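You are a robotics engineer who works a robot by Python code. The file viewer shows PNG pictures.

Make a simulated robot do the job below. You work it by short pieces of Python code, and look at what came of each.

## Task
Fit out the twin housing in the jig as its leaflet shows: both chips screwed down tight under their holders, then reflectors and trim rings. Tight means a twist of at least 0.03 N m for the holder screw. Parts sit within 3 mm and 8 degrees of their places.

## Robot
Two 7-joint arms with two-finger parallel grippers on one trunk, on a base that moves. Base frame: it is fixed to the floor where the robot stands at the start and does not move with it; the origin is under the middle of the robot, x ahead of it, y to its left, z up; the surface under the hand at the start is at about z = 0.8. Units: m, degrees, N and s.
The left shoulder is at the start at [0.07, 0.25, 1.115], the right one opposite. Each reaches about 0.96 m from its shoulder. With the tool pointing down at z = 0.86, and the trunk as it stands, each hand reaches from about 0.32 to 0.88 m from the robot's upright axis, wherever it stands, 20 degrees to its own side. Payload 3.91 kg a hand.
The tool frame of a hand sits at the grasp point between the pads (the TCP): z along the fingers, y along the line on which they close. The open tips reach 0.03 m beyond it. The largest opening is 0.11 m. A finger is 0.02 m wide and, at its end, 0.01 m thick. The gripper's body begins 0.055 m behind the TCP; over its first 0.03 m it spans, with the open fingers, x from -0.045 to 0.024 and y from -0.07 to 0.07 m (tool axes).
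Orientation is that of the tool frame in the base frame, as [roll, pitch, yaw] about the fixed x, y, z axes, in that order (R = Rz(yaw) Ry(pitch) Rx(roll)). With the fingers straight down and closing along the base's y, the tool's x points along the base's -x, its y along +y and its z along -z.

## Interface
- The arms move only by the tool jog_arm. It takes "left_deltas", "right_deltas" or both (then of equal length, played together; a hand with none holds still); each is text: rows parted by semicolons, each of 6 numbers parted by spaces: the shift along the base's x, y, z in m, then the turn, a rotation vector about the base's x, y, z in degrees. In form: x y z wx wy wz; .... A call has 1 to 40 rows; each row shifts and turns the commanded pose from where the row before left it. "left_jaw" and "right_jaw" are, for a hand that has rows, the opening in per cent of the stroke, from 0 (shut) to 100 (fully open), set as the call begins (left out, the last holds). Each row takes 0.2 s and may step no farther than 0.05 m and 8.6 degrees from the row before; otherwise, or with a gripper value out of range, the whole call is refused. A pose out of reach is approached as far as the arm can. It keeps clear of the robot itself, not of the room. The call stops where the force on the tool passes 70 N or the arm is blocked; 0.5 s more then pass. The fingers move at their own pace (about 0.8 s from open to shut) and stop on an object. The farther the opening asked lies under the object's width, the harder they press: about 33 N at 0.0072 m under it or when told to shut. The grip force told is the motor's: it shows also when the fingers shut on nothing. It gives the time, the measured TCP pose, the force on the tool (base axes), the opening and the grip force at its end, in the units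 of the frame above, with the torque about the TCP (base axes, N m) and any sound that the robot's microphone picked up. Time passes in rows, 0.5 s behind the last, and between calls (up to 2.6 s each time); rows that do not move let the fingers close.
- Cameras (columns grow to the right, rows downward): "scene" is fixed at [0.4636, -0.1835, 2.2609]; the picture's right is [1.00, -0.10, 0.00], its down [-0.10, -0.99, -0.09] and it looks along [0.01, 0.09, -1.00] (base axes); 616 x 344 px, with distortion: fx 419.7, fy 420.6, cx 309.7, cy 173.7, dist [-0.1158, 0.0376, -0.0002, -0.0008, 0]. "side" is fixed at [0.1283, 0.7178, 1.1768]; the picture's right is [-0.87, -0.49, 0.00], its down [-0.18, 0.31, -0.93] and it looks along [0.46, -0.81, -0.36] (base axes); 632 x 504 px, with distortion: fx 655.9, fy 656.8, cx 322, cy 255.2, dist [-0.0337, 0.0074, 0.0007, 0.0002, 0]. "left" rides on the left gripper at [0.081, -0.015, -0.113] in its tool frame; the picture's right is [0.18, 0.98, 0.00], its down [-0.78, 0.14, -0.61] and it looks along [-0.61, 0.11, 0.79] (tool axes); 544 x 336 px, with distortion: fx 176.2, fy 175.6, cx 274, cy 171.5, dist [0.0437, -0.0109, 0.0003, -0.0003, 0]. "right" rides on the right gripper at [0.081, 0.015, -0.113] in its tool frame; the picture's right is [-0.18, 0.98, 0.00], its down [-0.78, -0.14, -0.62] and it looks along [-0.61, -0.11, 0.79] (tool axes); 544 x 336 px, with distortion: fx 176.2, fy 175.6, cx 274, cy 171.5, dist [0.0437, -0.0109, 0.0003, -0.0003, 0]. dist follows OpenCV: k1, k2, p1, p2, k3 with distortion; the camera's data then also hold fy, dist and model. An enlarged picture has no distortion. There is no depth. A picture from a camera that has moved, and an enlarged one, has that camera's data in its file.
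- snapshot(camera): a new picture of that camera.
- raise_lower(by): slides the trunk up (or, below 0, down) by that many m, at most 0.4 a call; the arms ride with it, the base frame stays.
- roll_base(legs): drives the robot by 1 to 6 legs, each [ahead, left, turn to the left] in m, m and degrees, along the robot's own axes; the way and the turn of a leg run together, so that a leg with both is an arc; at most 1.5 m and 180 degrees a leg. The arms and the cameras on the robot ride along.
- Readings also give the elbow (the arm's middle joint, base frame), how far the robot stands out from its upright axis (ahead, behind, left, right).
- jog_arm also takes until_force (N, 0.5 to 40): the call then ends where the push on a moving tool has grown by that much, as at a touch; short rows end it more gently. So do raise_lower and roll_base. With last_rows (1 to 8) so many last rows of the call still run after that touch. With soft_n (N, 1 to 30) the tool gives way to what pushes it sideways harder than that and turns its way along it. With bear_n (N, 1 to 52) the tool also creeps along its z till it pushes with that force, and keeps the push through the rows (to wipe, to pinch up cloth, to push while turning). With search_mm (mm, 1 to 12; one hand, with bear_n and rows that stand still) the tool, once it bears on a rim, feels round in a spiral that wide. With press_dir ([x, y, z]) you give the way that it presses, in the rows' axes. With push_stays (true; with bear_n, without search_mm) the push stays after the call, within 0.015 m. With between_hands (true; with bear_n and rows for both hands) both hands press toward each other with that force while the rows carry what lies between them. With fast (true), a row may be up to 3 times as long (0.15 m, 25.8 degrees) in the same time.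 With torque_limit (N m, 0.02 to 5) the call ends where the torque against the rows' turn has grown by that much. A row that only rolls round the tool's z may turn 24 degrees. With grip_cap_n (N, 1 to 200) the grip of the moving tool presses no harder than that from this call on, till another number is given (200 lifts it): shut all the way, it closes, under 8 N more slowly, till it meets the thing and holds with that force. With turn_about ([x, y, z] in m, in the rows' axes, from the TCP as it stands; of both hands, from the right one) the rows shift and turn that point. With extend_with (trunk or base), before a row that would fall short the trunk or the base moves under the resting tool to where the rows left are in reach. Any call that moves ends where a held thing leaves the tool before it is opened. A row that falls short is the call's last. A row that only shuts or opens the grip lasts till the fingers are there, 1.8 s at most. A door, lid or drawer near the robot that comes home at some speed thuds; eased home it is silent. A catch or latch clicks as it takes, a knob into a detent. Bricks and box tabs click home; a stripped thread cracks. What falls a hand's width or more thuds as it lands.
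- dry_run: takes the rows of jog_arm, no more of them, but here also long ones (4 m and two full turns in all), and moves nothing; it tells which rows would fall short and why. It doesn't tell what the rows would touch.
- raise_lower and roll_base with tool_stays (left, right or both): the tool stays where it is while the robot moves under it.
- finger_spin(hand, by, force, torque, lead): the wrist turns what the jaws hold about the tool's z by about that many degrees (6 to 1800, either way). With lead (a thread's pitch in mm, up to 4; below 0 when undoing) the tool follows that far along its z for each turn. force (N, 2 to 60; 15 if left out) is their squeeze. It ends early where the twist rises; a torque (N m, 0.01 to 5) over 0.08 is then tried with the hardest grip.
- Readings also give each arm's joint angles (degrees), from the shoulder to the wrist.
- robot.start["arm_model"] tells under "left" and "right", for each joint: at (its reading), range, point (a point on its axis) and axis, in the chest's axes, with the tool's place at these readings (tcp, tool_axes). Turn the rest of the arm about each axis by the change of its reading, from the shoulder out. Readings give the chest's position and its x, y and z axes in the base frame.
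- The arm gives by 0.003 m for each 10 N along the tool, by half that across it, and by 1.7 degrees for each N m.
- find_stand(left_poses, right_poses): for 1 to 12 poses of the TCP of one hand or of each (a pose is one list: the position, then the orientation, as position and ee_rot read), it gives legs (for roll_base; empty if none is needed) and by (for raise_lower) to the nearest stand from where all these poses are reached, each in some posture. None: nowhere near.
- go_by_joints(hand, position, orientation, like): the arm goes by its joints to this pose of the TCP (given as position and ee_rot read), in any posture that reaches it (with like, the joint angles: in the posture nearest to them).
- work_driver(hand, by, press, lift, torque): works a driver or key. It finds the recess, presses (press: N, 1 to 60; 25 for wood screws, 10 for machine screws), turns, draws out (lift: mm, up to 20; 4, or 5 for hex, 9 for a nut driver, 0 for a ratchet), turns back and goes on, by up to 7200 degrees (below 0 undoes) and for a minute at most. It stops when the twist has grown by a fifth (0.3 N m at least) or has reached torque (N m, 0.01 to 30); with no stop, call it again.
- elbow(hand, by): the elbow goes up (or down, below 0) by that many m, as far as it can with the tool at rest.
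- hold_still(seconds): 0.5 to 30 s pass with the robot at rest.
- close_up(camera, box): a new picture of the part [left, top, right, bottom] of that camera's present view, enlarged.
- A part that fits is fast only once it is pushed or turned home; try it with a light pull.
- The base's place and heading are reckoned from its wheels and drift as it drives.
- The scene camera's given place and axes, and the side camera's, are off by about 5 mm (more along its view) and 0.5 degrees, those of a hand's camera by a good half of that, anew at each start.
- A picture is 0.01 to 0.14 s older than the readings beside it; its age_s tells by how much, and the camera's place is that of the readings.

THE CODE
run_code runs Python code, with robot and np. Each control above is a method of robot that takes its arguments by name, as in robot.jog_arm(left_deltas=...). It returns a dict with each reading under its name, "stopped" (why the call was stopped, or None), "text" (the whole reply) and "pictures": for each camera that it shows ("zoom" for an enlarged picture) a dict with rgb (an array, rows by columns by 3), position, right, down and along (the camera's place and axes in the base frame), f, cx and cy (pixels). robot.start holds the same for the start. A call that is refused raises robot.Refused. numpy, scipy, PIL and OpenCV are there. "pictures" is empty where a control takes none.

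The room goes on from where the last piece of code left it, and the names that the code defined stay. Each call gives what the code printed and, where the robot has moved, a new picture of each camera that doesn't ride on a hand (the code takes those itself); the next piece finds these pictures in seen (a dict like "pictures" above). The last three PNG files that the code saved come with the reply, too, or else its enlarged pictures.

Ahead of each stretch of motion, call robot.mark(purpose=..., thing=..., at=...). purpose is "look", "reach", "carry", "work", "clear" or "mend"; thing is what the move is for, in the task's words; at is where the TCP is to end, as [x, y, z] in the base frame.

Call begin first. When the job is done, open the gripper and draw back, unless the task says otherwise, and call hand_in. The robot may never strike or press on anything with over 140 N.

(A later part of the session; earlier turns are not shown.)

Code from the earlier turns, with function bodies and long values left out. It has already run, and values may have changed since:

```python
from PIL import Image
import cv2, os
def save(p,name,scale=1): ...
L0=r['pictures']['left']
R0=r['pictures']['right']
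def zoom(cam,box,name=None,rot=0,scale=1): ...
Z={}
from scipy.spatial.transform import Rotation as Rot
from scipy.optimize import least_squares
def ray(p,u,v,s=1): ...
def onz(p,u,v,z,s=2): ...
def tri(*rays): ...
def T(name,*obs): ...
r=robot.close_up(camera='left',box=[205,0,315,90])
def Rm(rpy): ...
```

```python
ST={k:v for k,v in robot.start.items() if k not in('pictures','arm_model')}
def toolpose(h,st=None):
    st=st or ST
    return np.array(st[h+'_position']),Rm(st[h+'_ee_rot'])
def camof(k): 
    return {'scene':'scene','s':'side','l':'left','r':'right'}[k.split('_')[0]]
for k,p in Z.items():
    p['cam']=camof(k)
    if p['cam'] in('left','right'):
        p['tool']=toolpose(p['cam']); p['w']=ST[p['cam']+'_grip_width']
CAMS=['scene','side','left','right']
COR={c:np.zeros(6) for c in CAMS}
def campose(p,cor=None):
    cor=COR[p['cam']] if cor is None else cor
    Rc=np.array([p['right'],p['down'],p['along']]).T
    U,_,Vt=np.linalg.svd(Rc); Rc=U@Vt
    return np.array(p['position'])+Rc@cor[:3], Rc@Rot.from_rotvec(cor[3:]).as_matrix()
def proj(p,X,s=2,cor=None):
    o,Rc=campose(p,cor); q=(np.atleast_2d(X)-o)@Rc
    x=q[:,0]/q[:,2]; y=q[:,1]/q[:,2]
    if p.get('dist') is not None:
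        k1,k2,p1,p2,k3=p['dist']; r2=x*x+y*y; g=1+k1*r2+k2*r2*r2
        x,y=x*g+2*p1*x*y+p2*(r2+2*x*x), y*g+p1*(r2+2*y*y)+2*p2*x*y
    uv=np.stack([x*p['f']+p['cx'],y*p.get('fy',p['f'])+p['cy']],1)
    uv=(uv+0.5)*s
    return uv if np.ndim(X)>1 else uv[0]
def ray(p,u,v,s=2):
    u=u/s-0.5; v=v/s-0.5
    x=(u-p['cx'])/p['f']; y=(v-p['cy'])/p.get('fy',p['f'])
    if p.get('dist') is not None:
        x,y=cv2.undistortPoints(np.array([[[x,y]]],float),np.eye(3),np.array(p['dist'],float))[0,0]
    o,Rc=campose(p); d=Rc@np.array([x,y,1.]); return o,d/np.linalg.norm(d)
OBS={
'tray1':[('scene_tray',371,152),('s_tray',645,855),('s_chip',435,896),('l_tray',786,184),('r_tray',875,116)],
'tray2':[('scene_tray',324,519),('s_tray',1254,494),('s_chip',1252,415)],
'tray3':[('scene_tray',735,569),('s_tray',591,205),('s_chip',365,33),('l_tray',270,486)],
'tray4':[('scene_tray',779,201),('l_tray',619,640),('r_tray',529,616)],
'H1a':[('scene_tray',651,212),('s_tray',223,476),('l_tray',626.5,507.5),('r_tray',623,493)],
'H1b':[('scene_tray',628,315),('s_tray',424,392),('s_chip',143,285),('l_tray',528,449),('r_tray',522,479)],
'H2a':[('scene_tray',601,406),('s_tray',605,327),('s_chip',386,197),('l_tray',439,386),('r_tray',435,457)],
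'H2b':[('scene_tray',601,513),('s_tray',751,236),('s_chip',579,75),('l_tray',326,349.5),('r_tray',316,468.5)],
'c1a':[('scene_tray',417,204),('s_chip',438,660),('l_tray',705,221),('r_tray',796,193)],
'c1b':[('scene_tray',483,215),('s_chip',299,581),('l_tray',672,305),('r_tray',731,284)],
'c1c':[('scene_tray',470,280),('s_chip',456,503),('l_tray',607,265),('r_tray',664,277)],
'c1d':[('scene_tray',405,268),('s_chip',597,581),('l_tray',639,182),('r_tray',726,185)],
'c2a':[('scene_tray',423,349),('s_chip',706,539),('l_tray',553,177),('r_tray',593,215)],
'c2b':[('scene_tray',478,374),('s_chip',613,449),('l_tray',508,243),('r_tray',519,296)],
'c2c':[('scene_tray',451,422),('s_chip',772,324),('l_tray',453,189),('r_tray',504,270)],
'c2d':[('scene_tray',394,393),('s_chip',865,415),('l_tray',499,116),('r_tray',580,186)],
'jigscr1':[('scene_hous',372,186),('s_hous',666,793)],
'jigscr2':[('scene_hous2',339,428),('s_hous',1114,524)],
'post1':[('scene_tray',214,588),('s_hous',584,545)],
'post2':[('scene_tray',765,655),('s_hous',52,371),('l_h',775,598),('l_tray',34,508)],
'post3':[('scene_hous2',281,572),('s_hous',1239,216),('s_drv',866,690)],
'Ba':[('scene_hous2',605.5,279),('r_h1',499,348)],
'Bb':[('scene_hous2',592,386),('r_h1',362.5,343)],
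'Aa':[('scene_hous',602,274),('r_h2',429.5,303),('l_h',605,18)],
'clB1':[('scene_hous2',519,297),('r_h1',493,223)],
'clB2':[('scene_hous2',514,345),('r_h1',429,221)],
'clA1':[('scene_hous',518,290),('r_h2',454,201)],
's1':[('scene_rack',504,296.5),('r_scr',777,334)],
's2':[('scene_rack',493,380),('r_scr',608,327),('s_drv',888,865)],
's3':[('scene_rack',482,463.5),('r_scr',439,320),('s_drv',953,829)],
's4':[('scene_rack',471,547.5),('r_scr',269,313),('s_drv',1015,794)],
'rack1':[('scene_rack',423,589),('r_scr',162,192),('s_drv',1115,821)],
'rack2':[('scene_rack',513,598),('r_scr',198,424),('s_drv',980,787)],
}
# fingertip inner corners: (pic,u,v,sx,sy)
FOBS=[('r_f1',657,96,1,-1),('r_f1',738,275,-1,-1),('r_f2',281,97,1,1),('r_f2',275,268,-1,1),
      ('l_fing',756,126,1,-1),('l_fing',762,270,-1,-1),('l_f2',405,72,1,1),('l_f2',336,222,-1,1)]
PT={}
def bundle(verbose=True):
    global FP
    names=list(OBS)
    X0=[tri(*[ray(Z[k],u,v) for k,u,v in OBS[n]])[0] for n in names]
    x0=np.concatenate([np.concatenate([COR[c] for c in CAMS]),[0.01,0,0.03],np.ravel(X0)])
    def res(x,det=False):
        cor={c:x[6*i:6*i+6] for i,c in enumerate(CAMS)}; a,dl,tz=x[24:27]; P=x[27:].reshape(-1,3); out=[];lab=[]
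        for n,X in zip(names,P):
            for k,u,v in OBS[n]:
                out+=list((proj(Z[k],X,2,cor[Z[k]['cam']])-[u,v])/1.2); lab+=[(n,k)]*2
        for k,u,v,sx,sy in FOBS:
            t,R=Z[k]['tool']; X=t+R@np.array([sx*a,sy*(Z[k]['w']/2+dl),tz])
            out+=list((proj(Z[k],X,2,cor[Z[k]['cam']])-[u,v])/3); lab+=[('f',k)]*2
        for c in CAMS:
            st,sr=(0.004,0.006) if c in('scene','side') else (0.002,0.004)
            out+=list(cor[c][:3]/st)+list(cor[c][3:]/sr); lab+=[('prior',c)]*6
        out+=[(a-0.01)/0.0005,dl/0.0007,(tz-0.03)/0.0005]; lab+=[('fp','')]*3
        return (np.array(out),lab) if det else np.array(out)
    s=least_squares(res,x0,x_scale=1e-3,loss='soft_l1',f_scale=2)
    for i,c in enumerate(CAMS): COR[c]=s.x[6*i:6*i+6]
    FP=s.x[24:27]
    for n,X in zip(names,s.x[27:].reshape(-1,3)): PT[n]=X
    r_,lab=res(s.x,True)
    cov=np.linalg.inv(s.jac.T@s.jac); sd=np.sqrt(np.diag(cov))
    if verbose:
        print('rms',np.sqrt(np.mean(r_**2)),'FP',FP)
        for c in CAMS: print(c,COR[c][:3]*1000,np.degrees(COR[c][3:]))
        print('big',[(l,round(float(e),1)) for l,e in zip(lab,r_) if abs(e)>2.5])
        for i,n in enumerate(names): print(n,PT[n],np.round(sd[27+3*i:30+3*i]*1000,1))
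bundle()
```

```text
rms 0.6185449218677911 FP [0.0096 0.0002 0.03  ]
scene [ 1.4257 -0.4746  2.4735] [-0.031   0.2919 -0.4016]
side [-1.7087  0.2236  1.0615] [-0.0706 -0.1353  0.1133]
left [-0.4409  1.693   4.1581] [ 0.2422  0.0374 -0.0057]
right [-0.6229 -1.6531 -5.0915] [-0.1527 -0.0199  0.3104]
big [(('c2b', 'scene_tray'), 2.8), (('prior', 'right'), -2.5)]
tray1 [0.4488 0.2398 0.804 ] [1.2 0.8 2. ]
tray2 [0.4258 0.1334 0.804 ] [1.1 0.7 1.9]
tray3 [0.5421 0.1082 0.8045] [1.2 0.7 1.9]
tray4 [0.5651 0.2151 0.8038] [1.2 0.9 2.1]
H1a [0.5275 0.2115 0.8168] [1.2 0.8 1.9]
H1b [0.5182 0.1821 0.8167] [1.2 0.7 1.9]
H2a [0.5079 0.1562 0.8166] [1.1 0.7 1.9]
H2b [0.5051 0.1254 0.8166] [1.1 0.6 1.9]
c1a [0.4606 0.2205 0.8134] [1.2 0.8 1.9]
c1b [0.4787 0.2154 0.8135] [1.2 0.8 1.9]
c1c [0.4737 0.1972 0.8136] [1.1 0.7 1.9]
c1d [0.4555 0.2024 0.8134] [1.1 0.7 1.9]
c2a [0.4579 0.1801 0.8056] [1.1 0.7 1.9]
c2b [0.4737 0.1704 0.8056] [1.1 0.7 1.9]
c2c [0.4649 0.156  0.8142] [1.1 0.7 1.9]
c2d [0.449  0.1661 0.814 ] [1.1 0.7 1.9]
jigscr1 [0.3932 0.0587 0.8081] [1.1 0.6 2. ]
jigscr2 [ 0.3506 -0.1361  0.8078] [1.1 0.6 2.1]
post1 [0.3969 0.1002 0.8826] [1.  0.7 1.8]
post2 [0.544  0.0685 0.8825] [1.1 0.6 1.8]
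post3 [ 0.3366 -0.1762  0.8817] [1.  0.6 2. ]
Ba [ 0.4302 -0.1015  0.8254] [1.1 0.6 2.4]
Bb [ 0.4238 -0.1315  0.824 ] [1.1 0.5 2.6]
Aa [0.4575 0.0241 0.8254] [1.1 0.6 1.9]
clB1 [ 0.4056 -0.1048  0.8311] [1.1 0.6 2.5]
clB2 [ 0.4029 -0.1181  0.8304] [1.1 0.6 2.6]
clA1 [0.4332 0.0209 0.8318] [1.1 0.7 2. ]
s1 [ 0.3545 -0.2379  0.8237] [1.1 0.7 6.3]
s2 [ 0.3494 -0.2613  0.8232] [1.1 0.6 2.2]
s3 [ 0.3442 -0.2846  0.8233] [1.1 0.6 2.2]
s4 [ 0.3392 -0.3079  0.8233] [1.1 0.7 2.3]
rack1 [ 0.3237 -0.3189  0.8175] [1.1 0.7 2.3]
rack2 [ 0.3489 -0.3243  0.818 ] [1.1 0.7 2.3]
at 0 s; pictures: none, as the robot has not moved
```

```python
def fitcircle(obs,x0,fixz=None,name=''):
    # obs: list of (pic,u,v) on a level circle
    def res(x):
        z=x[2] if fixz is None else fixz
        return [np.linalg.norm(onz(Z[k],u,v,z)[:2]-x[:2])-x[3] for k,u,v in obs]+[1e-6*(x[2]-x0[2])]
    s=least_squares(res,x0,x_scale=1e-3); x=s.x.copy()
    if fixz is not None: x[2]=fixz
    print(name,x,'rms mm',np.round(np.sqrt(np.mean(s.fun**2))*1000,2)); return x
def circ(c,r,n=90):
    a=np.linspace(0,2*np.pi,n); return np.array(c)[:3]+r*np.stack([np.cos(a),np.sin(a),0*a],1)
def overlay(p,curves,name,s=2,pts=()):
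    im=cv2.resize(p['rgb'],None,fx=s,fy=s,interpolation=cv2.INTER_CUBIC).copy()
    cols=[(255,0,0),(0,255,0),(0,128,255),(255,0,255),(255,255,0),(0,255,255)]
    for i,c in enumerate(curves):
        uv=proj(p,np.array(c),s)-0.5; cv2.polylines(im,[np.round(uv*16).astype(np.int32)],False,cols[i%6],1,cv2.LINE_AA,4)
    for X in pts:
        u,v=proj(p,np.array(X),s)-0.5; cv2.circle(im,(int(u*16),int(v*16)),40,(255,0,0),1,cv2.LINE_AA,4)
    Image.fromarray(im).save(name)
# inner edge of cup B's rim
rimB=fitcircle([('scene_hous2',446,320),('scene_hous2',595,175),('scene_hous2',742,320),('scene_hous2',490,217),('scene_hous2',700,217),
  ('r_h1',290,400),('r_h1',540,122),('r_h1',716,280),('r_h1',450,604),('s_hous',670,213),('s_hous',990,223),('s_hous',830,173),('s_hous',830,269)],[.427,-.1165,.88,.04],name='rimB')
refl1=fitcircle([('scene_near',374,343),('scene_near',640,343),('scene_near',507,208),('scene_near',507,478),('r_drv',505,405),('r_drv',696,418),('r_drv',595,329),('r_drv',608,495),('s_hous',518,86),('s_hous',753,91),('s_hous',636,55)],[.55,-.3,.84,.037],name='refl1')
ring1=fitcircle([('scene_near',705,412),('scene_near',1001,412),('scene_near',853,266),('scene_near',853,566),('r_f1',773,355),('r_f1',945,493),('r_drv',517,555),('r_drv',696,565),('r_drv',610,632)],[.65,-.33,.81,.042],name='ring1')
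refl2=fitcircle([('scene_far',553,165),('scene_far',771,167),('scene_far',661,58),('scene_far',662,275)],[.85,-.0,.84,.037],fixz=refl1[2],name='refl2')
ring2=fitcircle([('scene_far',469,540),('scene_far',713,540),('scene_far',591,418),('scene_far',591,661)],[.85,-.1,.84,.037],fixz=ring1[2],name='ring2')
print('refl base',onz(Z['scene_near'],494,329,.798),onz(Z['scene_far'],625,183,.798),onz(Z['scene_near'],463,329,.798))
fitcircle([('scene_near',733,412),('scene_near',977,412),('scene_near',853,293),('scene_near',853,540)],[.65,-.33,.81,.042],fixz=ring1[2],name='ring1 inner')
fitcircle([('scene_near',388,343),('scene_near',626,343),('scene_near',507,223),('scene_near',507,463)],[.65,-.33,.81,.042],fixz=refl1[2],name='refl1 inner')
cB=(PT['Ba']+PT['Bb'])/2; cB[2]=.825
overlay(Z['r_h1'],[circ(cB,.028),circ(cB,.03),circ(rimB,rimB[3]),circ(cB+[0,0,.012],.034),circ(cB+[0,0,.024],.038)],'a.png')
overlay(Z['scene_hous2'],[circ(cB,.028),circ(cB,.03),circ(rimB,rimB[3])],'b.png')
T('drvtop',('r_drv',377,332),('scene_near',165,452))
T('blk',('r_drv',526,266),('s_drv',263,324),('scene_near',223,363))
T('blk',('r_drv',513,153),('s_drv',429,361))
T('blk',('r_drv',393,151),('s_drv',530,320))
print('wall',onz(Z['scene_far'],805,0,.798),onz(Z['scene_far'],742,690,.798))
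print('leaf bottom',onz(Z['scene_near'],511,82,.803))
```

```text
rimB [ 0.4268 -0.1166  0.884   0.0403] rms mm 0.73
refl1 [ 0.569  -0.3272  0.8446  0.0381] rms mm 0.34
ring1 [ 0.6698 -0.3608  0.8101  0.0433] rms mm 0.2
refl2 [ 0.9075 -0.0207  0.8446  0.0383] rms mm 0.05
ring2 [ 0.8776 -0.1473  0.8101  0.0433] rms mm 0.09
refl base [ 0.5689 -0.3275  0.798 ] [ 0.908  -0.0202  0.798 ] [ 0.5599 -0.3267  0.798 ]
ring1 inner [ 0.6704 -0.3609  0.8101  0.0355] rms mm 0.04
refl1 inner [ 0.5689 -0.3271  0.8446  0.0338] rms mm 0.07
drvtop [ 0.4678 -0.3354  0.9679] [1.6 1.6]
blk [ 0.4871 -0.3212  0.8863] [0.1 0.1 0.2]
blk [ 0.452  -0.3128  0.8859] [0.3 0.3]
blk [ 0.4446 -0.3485  0.8862] [0.2 0.2]
wall [0.9809 0.0405 0.798 ] [ 0.9287 -0.2055  0.798 ]
leaf bottom [ 0.5805 -0.256   0.803 ]
at 0 s; pictures: a.png, b.png
```

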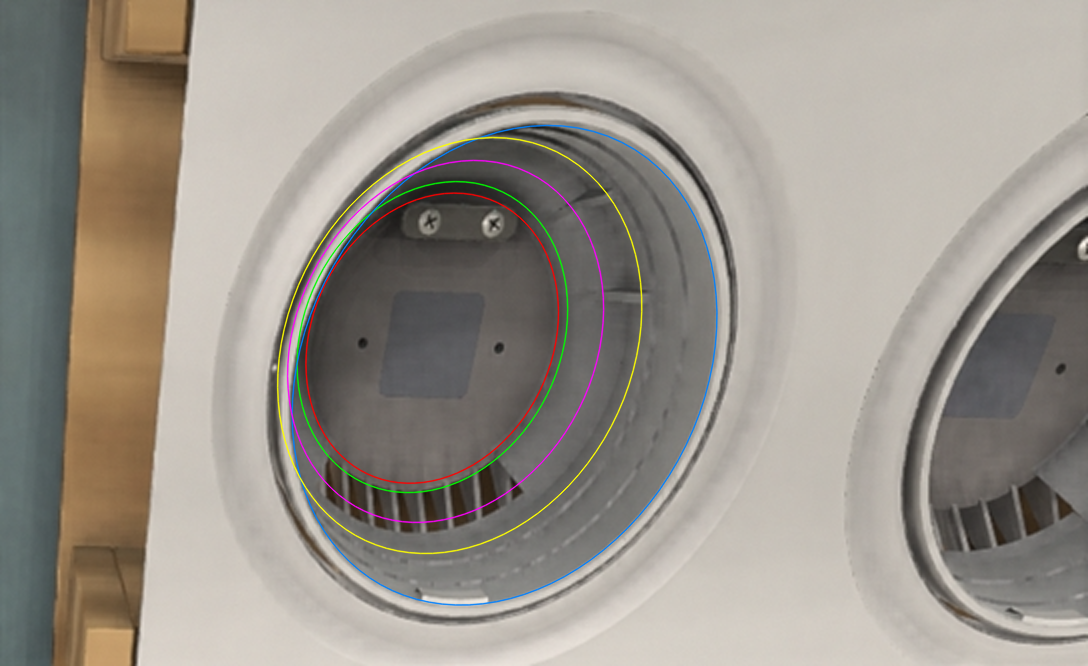

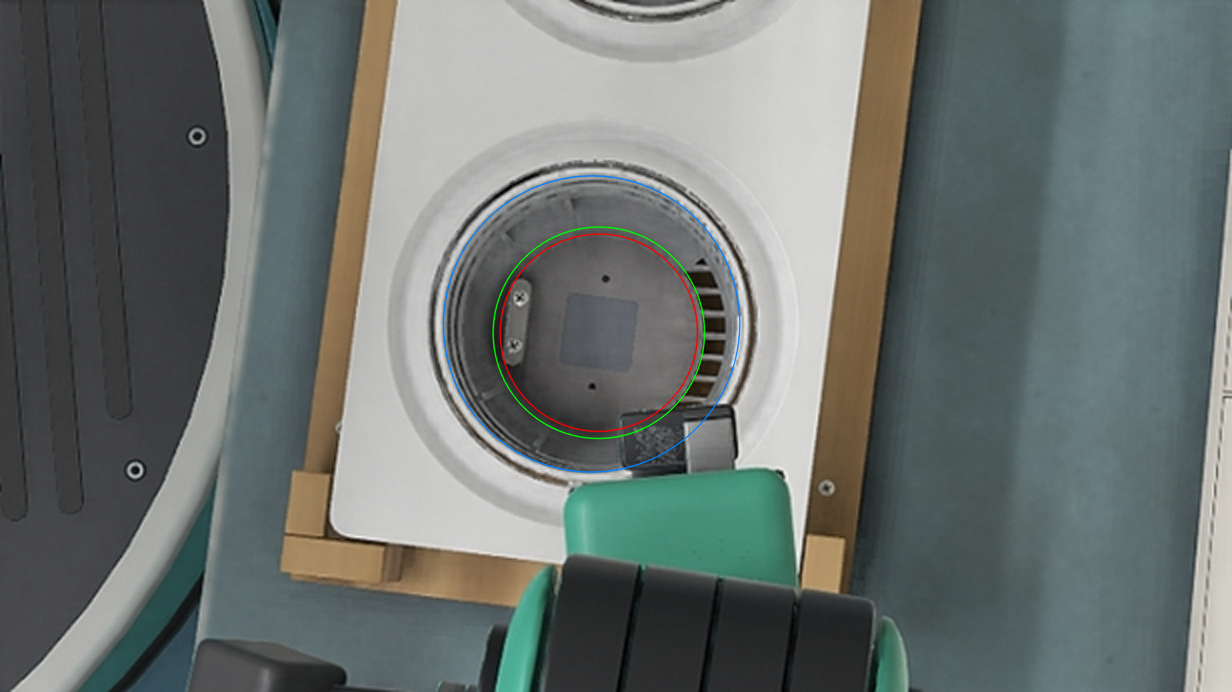

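```python
def intool(p,u,v,axis,val,s=2):
    t,R=p['tool']; o,d=ray(p,u,v,s); o=R.T@(o-t); d=R.T@d
    return o+d*(val-o[axis])/d[axis]
for k,pts in (('r_f2',[(281,97),(317,90),(345,84),(385,95),(420,140),(478,215),(510,223),(555,222),(640,325),(700,390),(845,555),(625,597),(660,586)]),
              ('r_f1',[(657,96),(620,99),(585,105),(550,130),(500,220),(470,285),(385,322),(295,480),(175,660)])):
    for u,v in pts:
        q=intool(Z[k],u,v,0,0.0098); print(k,(u,v),'thick %.1f  from tip %.1f'%((abs(q[1])-0.055)*1000,(0.03-q[2])*1000))
h=fitcircle([('s_chip',281,143),('s_chip',687,131),('s_chip',484,43),('s_chip',484,232),('l_tray',309,345),('l_tray',458,380),('l_tray',375,276),('l_tray',388,455),('scene_tray',531,460),('scene_tray',671,460)],[.506,.14,.8167,.02],fixz=.8166,name='holder')
h2=fitcircle([('s_chip',395,138),('s_chip',574,133),('s_chip',484,94),('s_chip',484,177)],[.506,.14,.8167,.02],fixz=.8166,name='holder hole')
# thickness of holder
for dz in (0.003,0.004,0.005): print(dz,proj(Z['s_chip'],circ(h[:3]-[0,0,dz],h[3],360))[:,1].max())
# screw
for dz in (0,0.002,0.003,0.005,0.006): print(dz,proj(Z['s_drv'],PT['s2']-[0,0,dz]))
a=zoom('side',[480,225,540,265],'a.png',0,2); a['cam']='side'; Z['s_scr']=a
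overlay(Z['s_scr'],[circ(PT['s2']-[0,0,dz],r_) for dz,r_ in ((0,.0028),(.0024,.0028),(.0055,.0015))],'b.png')
```

```text
r_f2 (281, 97) thick -0.1  from tip 0.8
r_f2 (317, 90) thick 3.3  from tip 0.6
r_f2 (345, 84) thick 6.0  from tip 0.4
r_f2 (385, 95) thick 8.5  from tip 3.9
r_f2 (420, 140) thick 8.6  from tip 13.2
r_f2 (478, 215) thick 8.6  from tip 26.9
r_f2 (510, 223) thick 10.4  from tip 28.8
r_f2 (555, 222) thick 13.5  from tip 29.7
r_f2 (640, 325) thick 13.4  from tip 45.0
r_f2 (700, 390) thick 13.7  from tip 53.4
r_f2 (845, 555) thick 14.0  from tip 70.8
r_f2 (625, 597) thick 1.0  from tip 71.9
r_f2 (660, 586) thick 3.2  from tip 71.3
r_f1 (657, 96) thick -0.0  from tip 0.4
r_f1 (620, 99) thick 3.5  from tip -0.2
r_f1 (585, 105) thick 6.7  from tip -0.2
r_f1 (550, 130) thick 8.8  from tip 3.2
r_f1 (500, 220) thick 8.7  from tip 16.8
r_f1 (470, 285) thick 8.1  from tip 25.7
r_f1 (385, 322) thick 13.7  from tip 28.9
r_f1 (295, 480) thick 13.3  from tip 46.6
r_f1 (175, 660) thick 14.2  from tip 62.8
holder [0.5065 0.1409 0.8166 0.02  ] rms mm 0.16
holder hole [0.5064 0.1408 0.8166 0.0087] rms mm 0.01
0.003 261.0063052977349
0.004 270.27647214022625
0.005 279.5377850830404
0 [888.2733 865.0155]
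0.002 [887.1063 876.0145]
0.003 [886.5233 881.5082]
0.005 [885.3587 892.484 ]
0.006 [884.777  897.9661]
at 0 s; pictures: a.png, b.png
```

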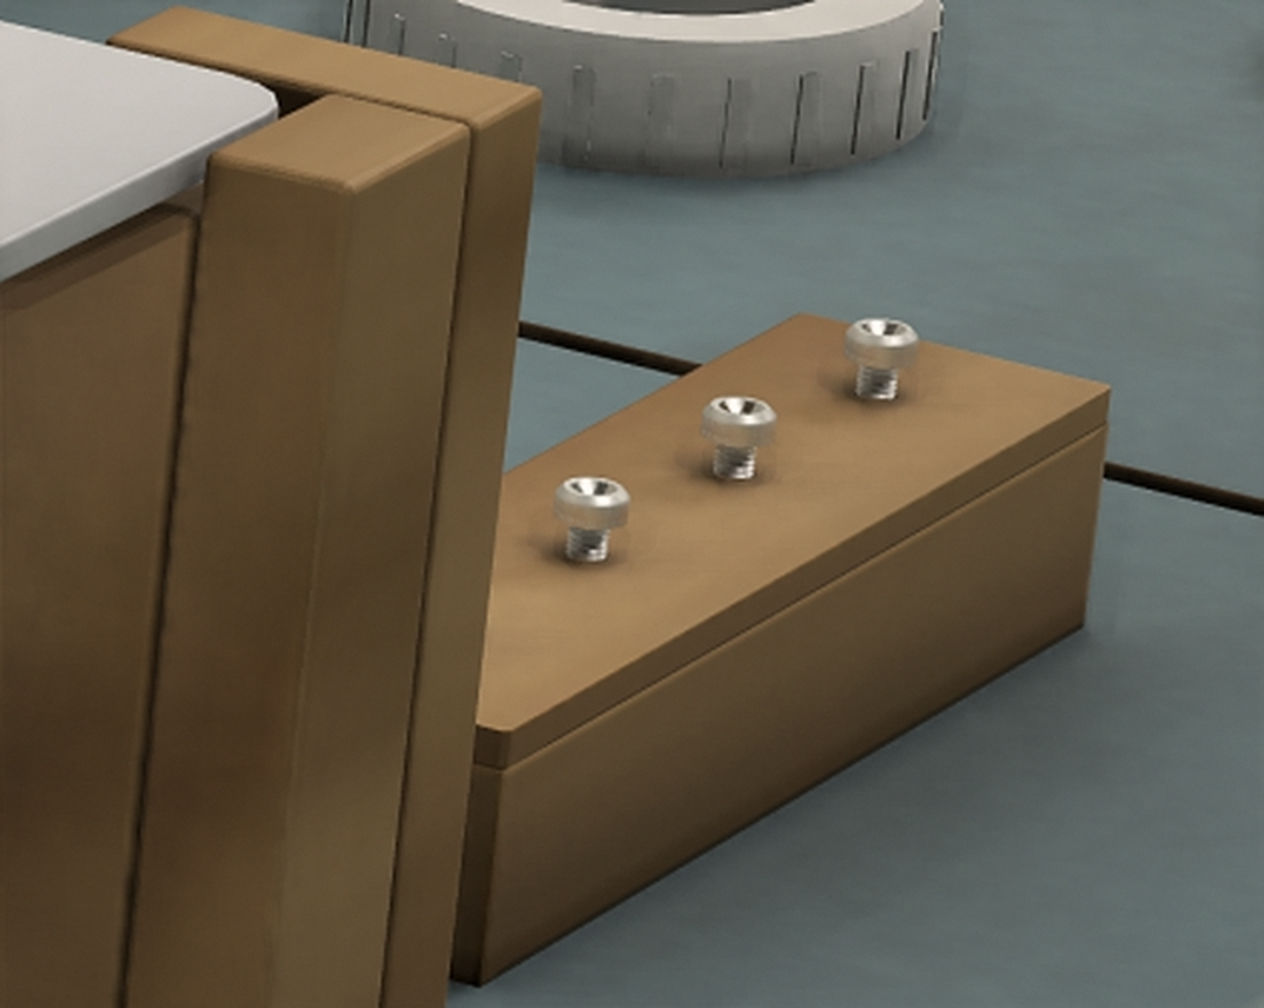

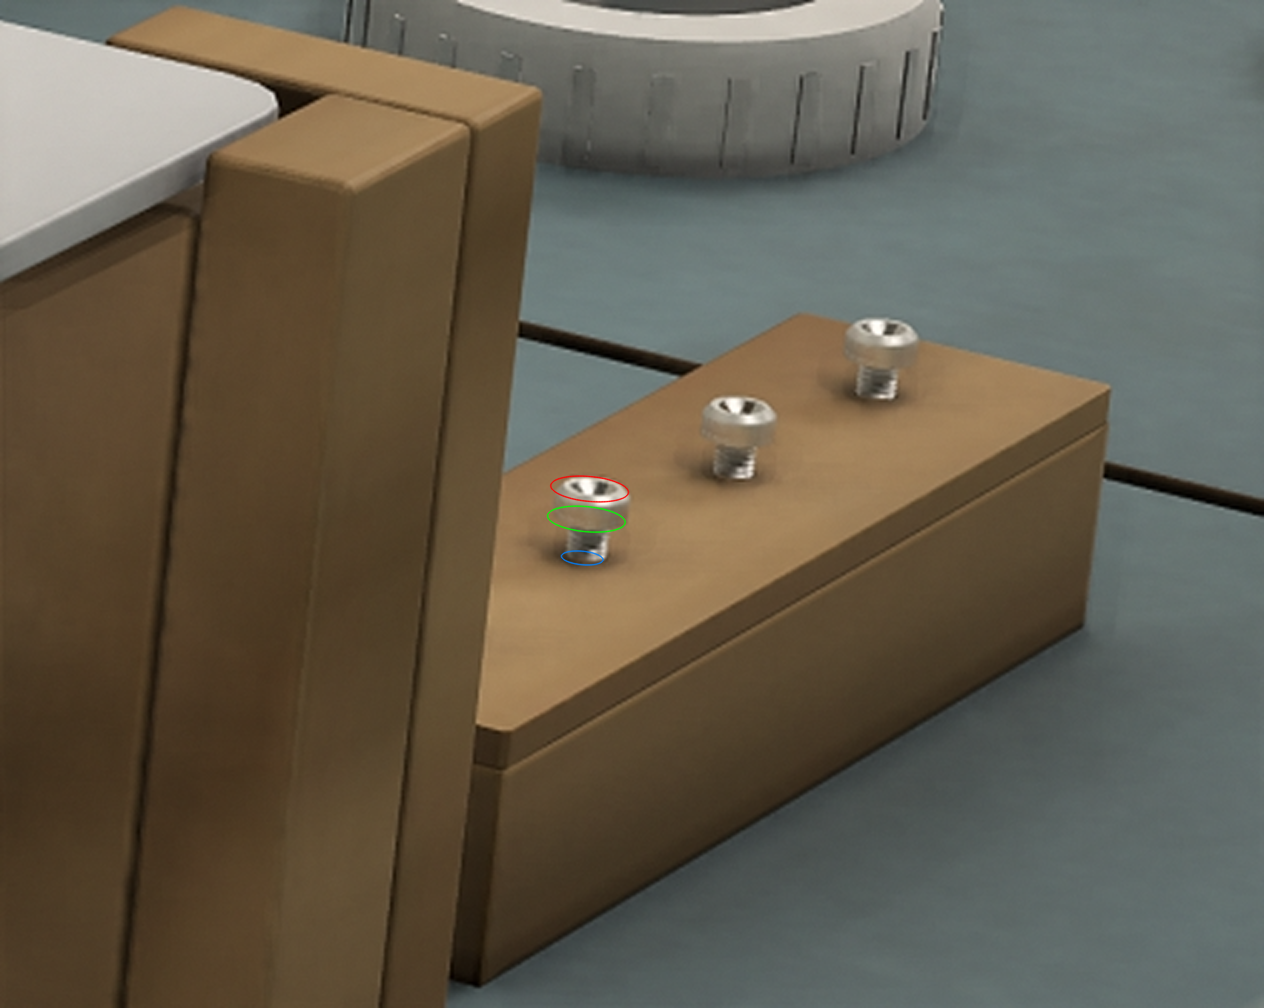

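```python
R0m=np.diag([-1.,1,-1])
def Ry(yaw): return Rot.from_euler('z',yaw,degrees=True).as_matrix()@R0m
def upd(r,show=True,h=None):
    for k,v in r.items():
        if k not in('pictures','text'): ST[k]=v
    if show:
        for hh in ([h] if h else ['left','right']):
            print(hh,ST[hh+'_position'],ST[hh+'_ee_rot'],'F',ST[hh+'_force'],'M',ST[hh+'_moment'],'w',ST[hh+'_grip_width'],'g',ST[hh+'_grasp_force'])
        print('t',ST['time_s'],'stopped:',r['stopped'])
        extra=[l for l in r['text'].split('\n') if not l.startswith(('left_','right_','time_s','trunk travel','robot x','stands out','chest '))]
        if extra: print('  >>',extra)
    return r
def pathrows(p0,R0,wps,v=0.035,w=7.0,rad=0.03,n=None):
    # wps: list of (pos,R); corners are rounded, speed eases in and out
    P=[np.array(p0,float)]+[np.array(p,float) for p,_ in wps]; Rs=[R0]+[R for _,R in wps]
    L=[max(np.linalg.norm(P[i+1]-P[i])/v,np.degrees(Rot.from_matrix(Rs[i+1]@Rs[i].T).magnitude())/w,1e-6) for i in range(len(wps))]
    S=np.concatenate([[0],np.cumsum(L)])
    def lin(s):
        i=min(np.searchsorted(S,s,side='right')-1,len(L)-1); a=(s-S[i])/L[i]
        return P[i]+a*(P[i+1]-P[i]), Rot.from_rotvec(a*Rot.from_matrix(Rs[i+1]@Rs[i].T).as_rotvec()).as_matrix()@Rs[i]
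    def pose(s):
        p,R=lin(s)
        for i in range(1,len(P)-1):
            d=min(rad/v,L[i-1]*.45,L[i]*.45)
            if abs(s-S[i])<d:
                a=(s-S[i]+d)/(2*d); p=(1-a)**2*lin(S[i]-d)[0]+2*a*(1-a)*P[i]+a*a*lin(S[i]+d)[0]
        return p,R
    n=n or max(1,int(np.ceil(S[-1]))+(2 if S[-1]>1.5 else 0))
    wt=np.ones(n)
    if n>=4: wt[0]=.4; wt[1]=.8; wt[-1]=.3; wt[-2]=.7 if n>4 else .8
    ss=np.cumsum(wt)/wt.sum()*S[-1]; rows=[]; pp,Rp=P[0],Rs[0]
    for s in ss:
        p,R=pose(min(s,S[-1])); rows.append(np.concatenate([p-pp,np.degrees(Rot.from_matrix(R@Rp.T).as_rotvec())])); pp,Rp=p,R
    return np.array(rows)
def txt(rows): return '; '.join(' '.join('%.5f'%x for x in r) for r in rows)
def jog(h,rows,jaw=None,show=True,**kw):
    a={h+'_deltas':txt(rows)}
    if jaw is not None: a[h+'_jaw']=jaw/0.11*100
    return upd(robot.jog_arm(**a,**kw),show,h)
def go(h,wps,jaw=None,v=0.035,w=7.0,rad=0.03,n=None,tail=0,show=True,**kw):
    p,R=toolpose(h); rows=pathrows(p,R,wps,v,w,rad,n)
    if tail: rows=np.vstack([rows,np.zeros((tail,6))])
    return jog(h,rows,jaw,show,**kw)
def dry(h,wps,**kw):
    p,R=toolpose(h); r=robot.dry_run(**{h+'_deltas':txt(pathrows(p,R,wps,**kw))}); print(r['text'])
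def shot(key,cam,box=None,name=None,around=None,half=45):
    if around is not None:
        full=robot.snapshot(camera=cam)['pictures'][cam]; full['cam']=cam
        if cam in('left','right'): pass
        u,v=proj(full,np.array(around),1); H,W=full['rgb'].shape[:2]; hv=half*H/W
        u=min(max(u,half),W-half); v=min(max(v,hv),H-hv)
        box=[int(round(u-half)),int(round(v-hv)),int(round(u+half)),int(round(v+hv))]
    p=zoom(cam,box,name,0,2) if box is not None else robot.snapshot(camera=cam)['pictures'][cam]
    if box is None and name: save(p,name,2)
    p['cam']=cam
    if cam in('left','right'): p['tool']=toolpose(cam); p['w']=ST[cam+'_grip_width']
    Z[key]=p; return p
def camintool(p):
    t,R=p['tool']; return R.T@(p['position']-t),R.T@p['along'],R.T@p['right']
c1=np.mean([PT[k] for k in('c1a','c1b','c1c','c1d')],0)
e=(PT['c1b']-PT['c1a']+PT['c1c']-PT['c1d']); yaw1=np.degrees(np.arctan2(e[1],e[0])); print(c1,yaw1)
tgt=np.array([c1[0],c1[1],c1[2]+0.03+0.03])
robot.mark(purpose='reach',thing='chip',at=[float(c1[0]),float(c1[1]),float(c1[2]+0.028)])
r=go('left',[(tgt+[0,0,0.05],Ry(yaw1)),(tgt,Ry(yaw1))],jaw=0.030)
print(r['text'])
p=shot('l_1','left',None,'a.png'); print(camintool(p))
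p=shot('l_1z','left',name='b.png',around=c1+[0,0,0.008],half=48)
p=shot('l_1y','left',name='c.png',around=[0.485,0.17,0.815],half=70)
```

```text
[0.4671 0.2089 0.8135] -15.818330344945702
left [0.4655, 0.2075, 0.8749] [-179.6, 0.2, 164.3] F [-0.4, 0.3, -0.3] M [0.02, 0.02, 0.02] w 0.0297 g 0.0
t 3.2 stopped: None
  >> ["left joints allow a turn about the tool's z of: [40.0, -290.0]"]
time_s: 3.2
left_position: [0.4655, 0.2075, 0.8749]
left_ee_rot: [-179.6, 0.2, 164.3]
left_force: [-0.4, 0.3, -0.3]
left_moment: [0.02, 0.02, 0.02]
left_grip_width: 0.0297
left_grasp_force: 0.0
left_joint angles: [86.2, 52.4, -92.9, 124.4, -95.5, 86.0, -123.4]
left_elbow: [0.3304, 0.5571, 1.089]
right_position: [0.4481, -0.2204, 1.1046]
right_ee_rot: [180.0, 0.0, -179.9]
right_force: [0.0, -0.4, 0.7]
right_moment: [0.0, 0.0, -0.01]
right_grip_width: 0.1099
right_grasp_force: 0.1
right_joint angles: [92.4, 48.5, -60.8, 120.0, -71.9, 115.6, -103.9]
right_elbow: [0.3492, -0.5354, 1.131]
left joints allow a turn about the tool's z of: [40.0, -290.0]
trunk travel left (down, up): [-0.55, 0.39]
robot x, y, heading: [0.0003, -0.0052, 0.0]
stands out: [0.514, 0.29, 0.625, 0.619]
chest position: [0.0038, -0.0005, 1.1106]
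chest axes: [[1.0, 0.0, -0.0036], [0.0, 1.0, 0.0], [0.0036, 0.0, 1.0]]
(array([ 0.082 , -0.0155, -0.1111]), array([-0.6035,  0.1113,  0.7897]), array([ 0.18  ,  0.9837, -0.0011]))
at 3 s; pictures: scene, side, a.png, b.png, c.png
```

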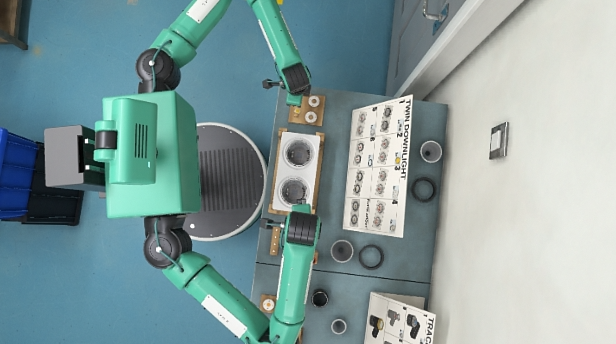

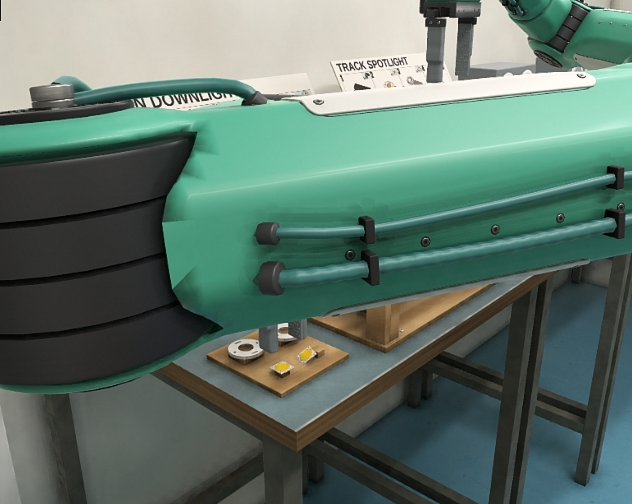

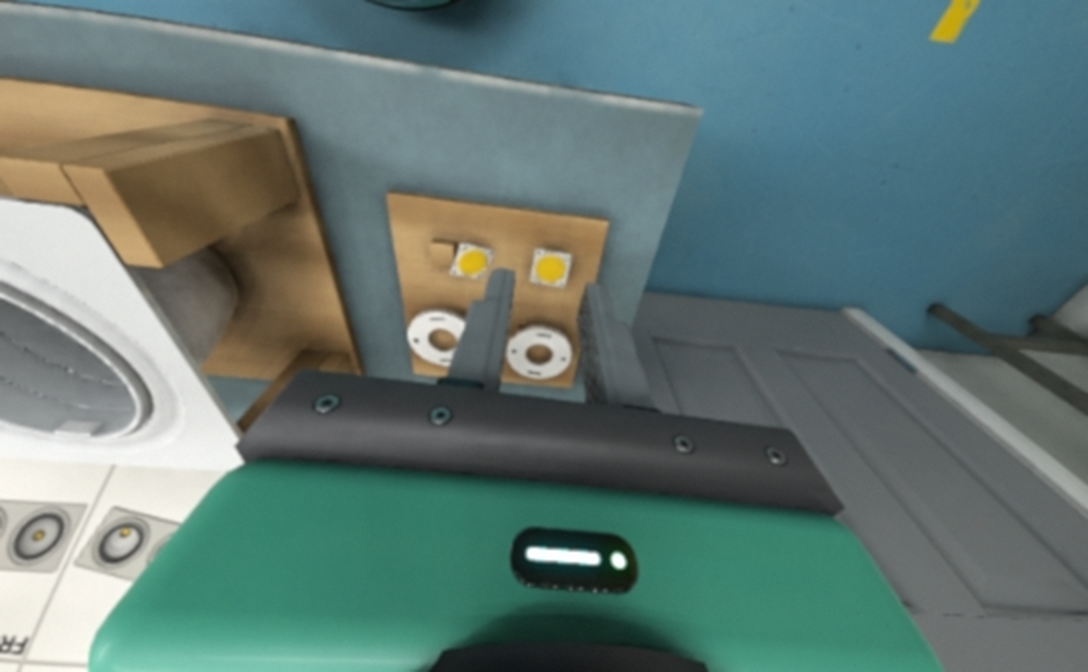

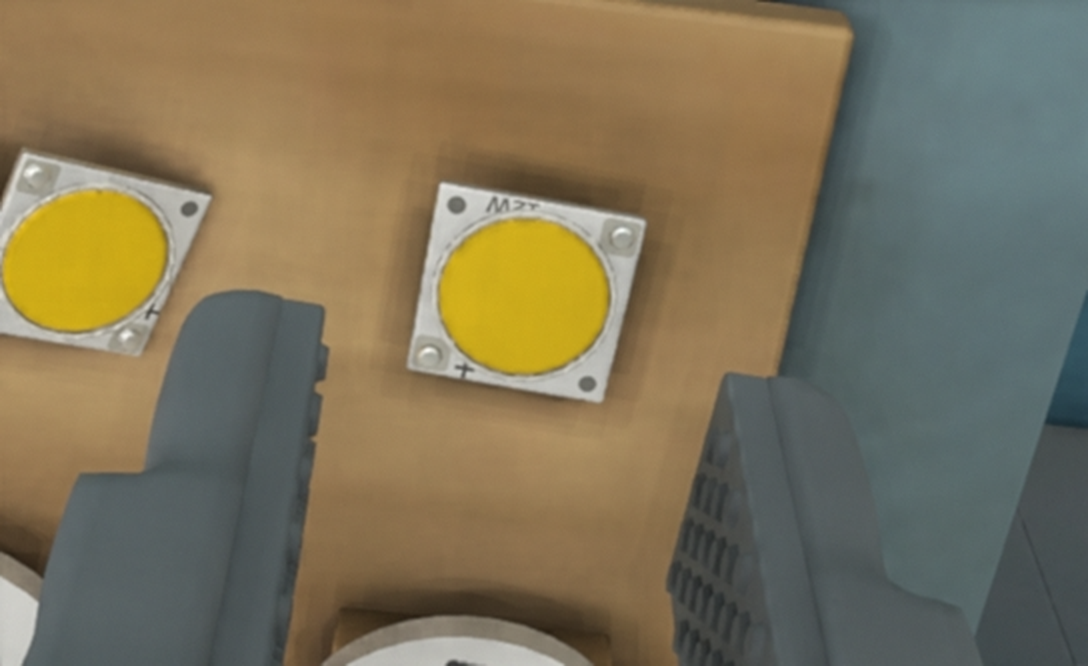

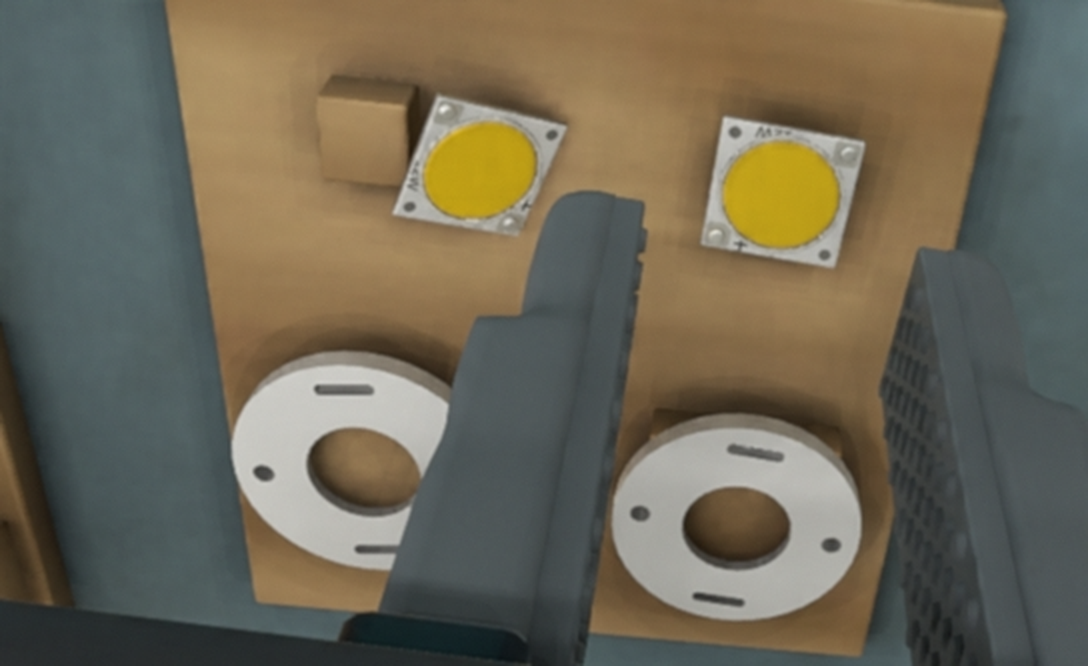

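```python
p=shot('r_1','right'); print(p['position'],camintool(p)); print(Z['r_h1']['position'],camintool(Z['r_h1']))
for k in('l_1','l_1z','l_1y'): print(Z[k]['position'],Z[k]['along'],Z[k]['right'])
print(seen.keys())
OBS['c1a'].append(('l_1z',646,218)); OBS['c1b'].append(('l_1z',602,403)); OBS['c1c'].append(('l_1z',407,367)); OBS['c1d'].append(('l_1z',441,183))
OBS['c2a'].append(('l_1y',567,125)); OBS['c2b'].append(('l_1y',517,236)); OBS['c2c'].append(('l_1y',392,214)); OBS['c2d'].append(('l_1y',437,95))
OBS['H1a'].append(('l_1y',831,545)); OBS['H1b'].append(('l_1y',640,513.5)); OBS['H2b'].append(('l_1y',263.5,472.5))
OBS['tray3'].append(('l_1y',255,602)); OBS['tray4'].append(('l_1y',865,654))
for n in ('c1a','c1b','c1c','c1d'): print(n,proj(Z['l_1z'],PT[n]),OBS[n][-1])
t,R=Z['l_1z']['tool']
for sx,sy in((1,-1),(1,1),(-1,1)): print(proj(Z['l_1z'],t+R@[sx*FP[0],sy*(0.0297/2+FP[1]),FP[2]]))
a=shot('s_1','side',[245,315,350,395],'a.png')
```

```text
[ 0.3687 -0.2066  1.2167] (array([ 0.0794,  0.0139, -0.1121]), array([-0.6042, -0.1103,  0.7892]), array([-0.1793,  0.9838,  0.0002]))
[ 0.3683 -0.2066  1.2164] (array([ 0.0796,  0.0139, -0.112 ]), array([-0.605 , -0.1102,  0.7885]), array([-0.1792,  0.9838, -0.0001]))
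[0.3822 0.2156 0.9858] [ 0.6123 -0.0622 -0.7883] [ 0.0929  0.9957 -0.0064]
[0.3822 0.2156 0.9858] [ 0.6123 -0.0622 -0.7883] [ 0.0929  0.9957 -0.0064]
[0.3822 0.2156 0.9858] [ 0.6123 -0.0622 -0.7883] [ 0.0929  0.9957 -0.0064]
dict_keys(['scene', 'side'])
c1a [661.9412 209.2921] ('l_1z', 646, 218)
c1b [616.9351 392.4211] ('l_1z', 602, 403)
c1c [422.5638 361.1775] ('l_1z', 407, 367)
c1d [455.4999 173.1407] ('l_1z', 441, 183)
[347.4123 305.0866]
[733.0159 369.2353]
[676.2023 572.2661]
at 3 s; pictures: a.png
```

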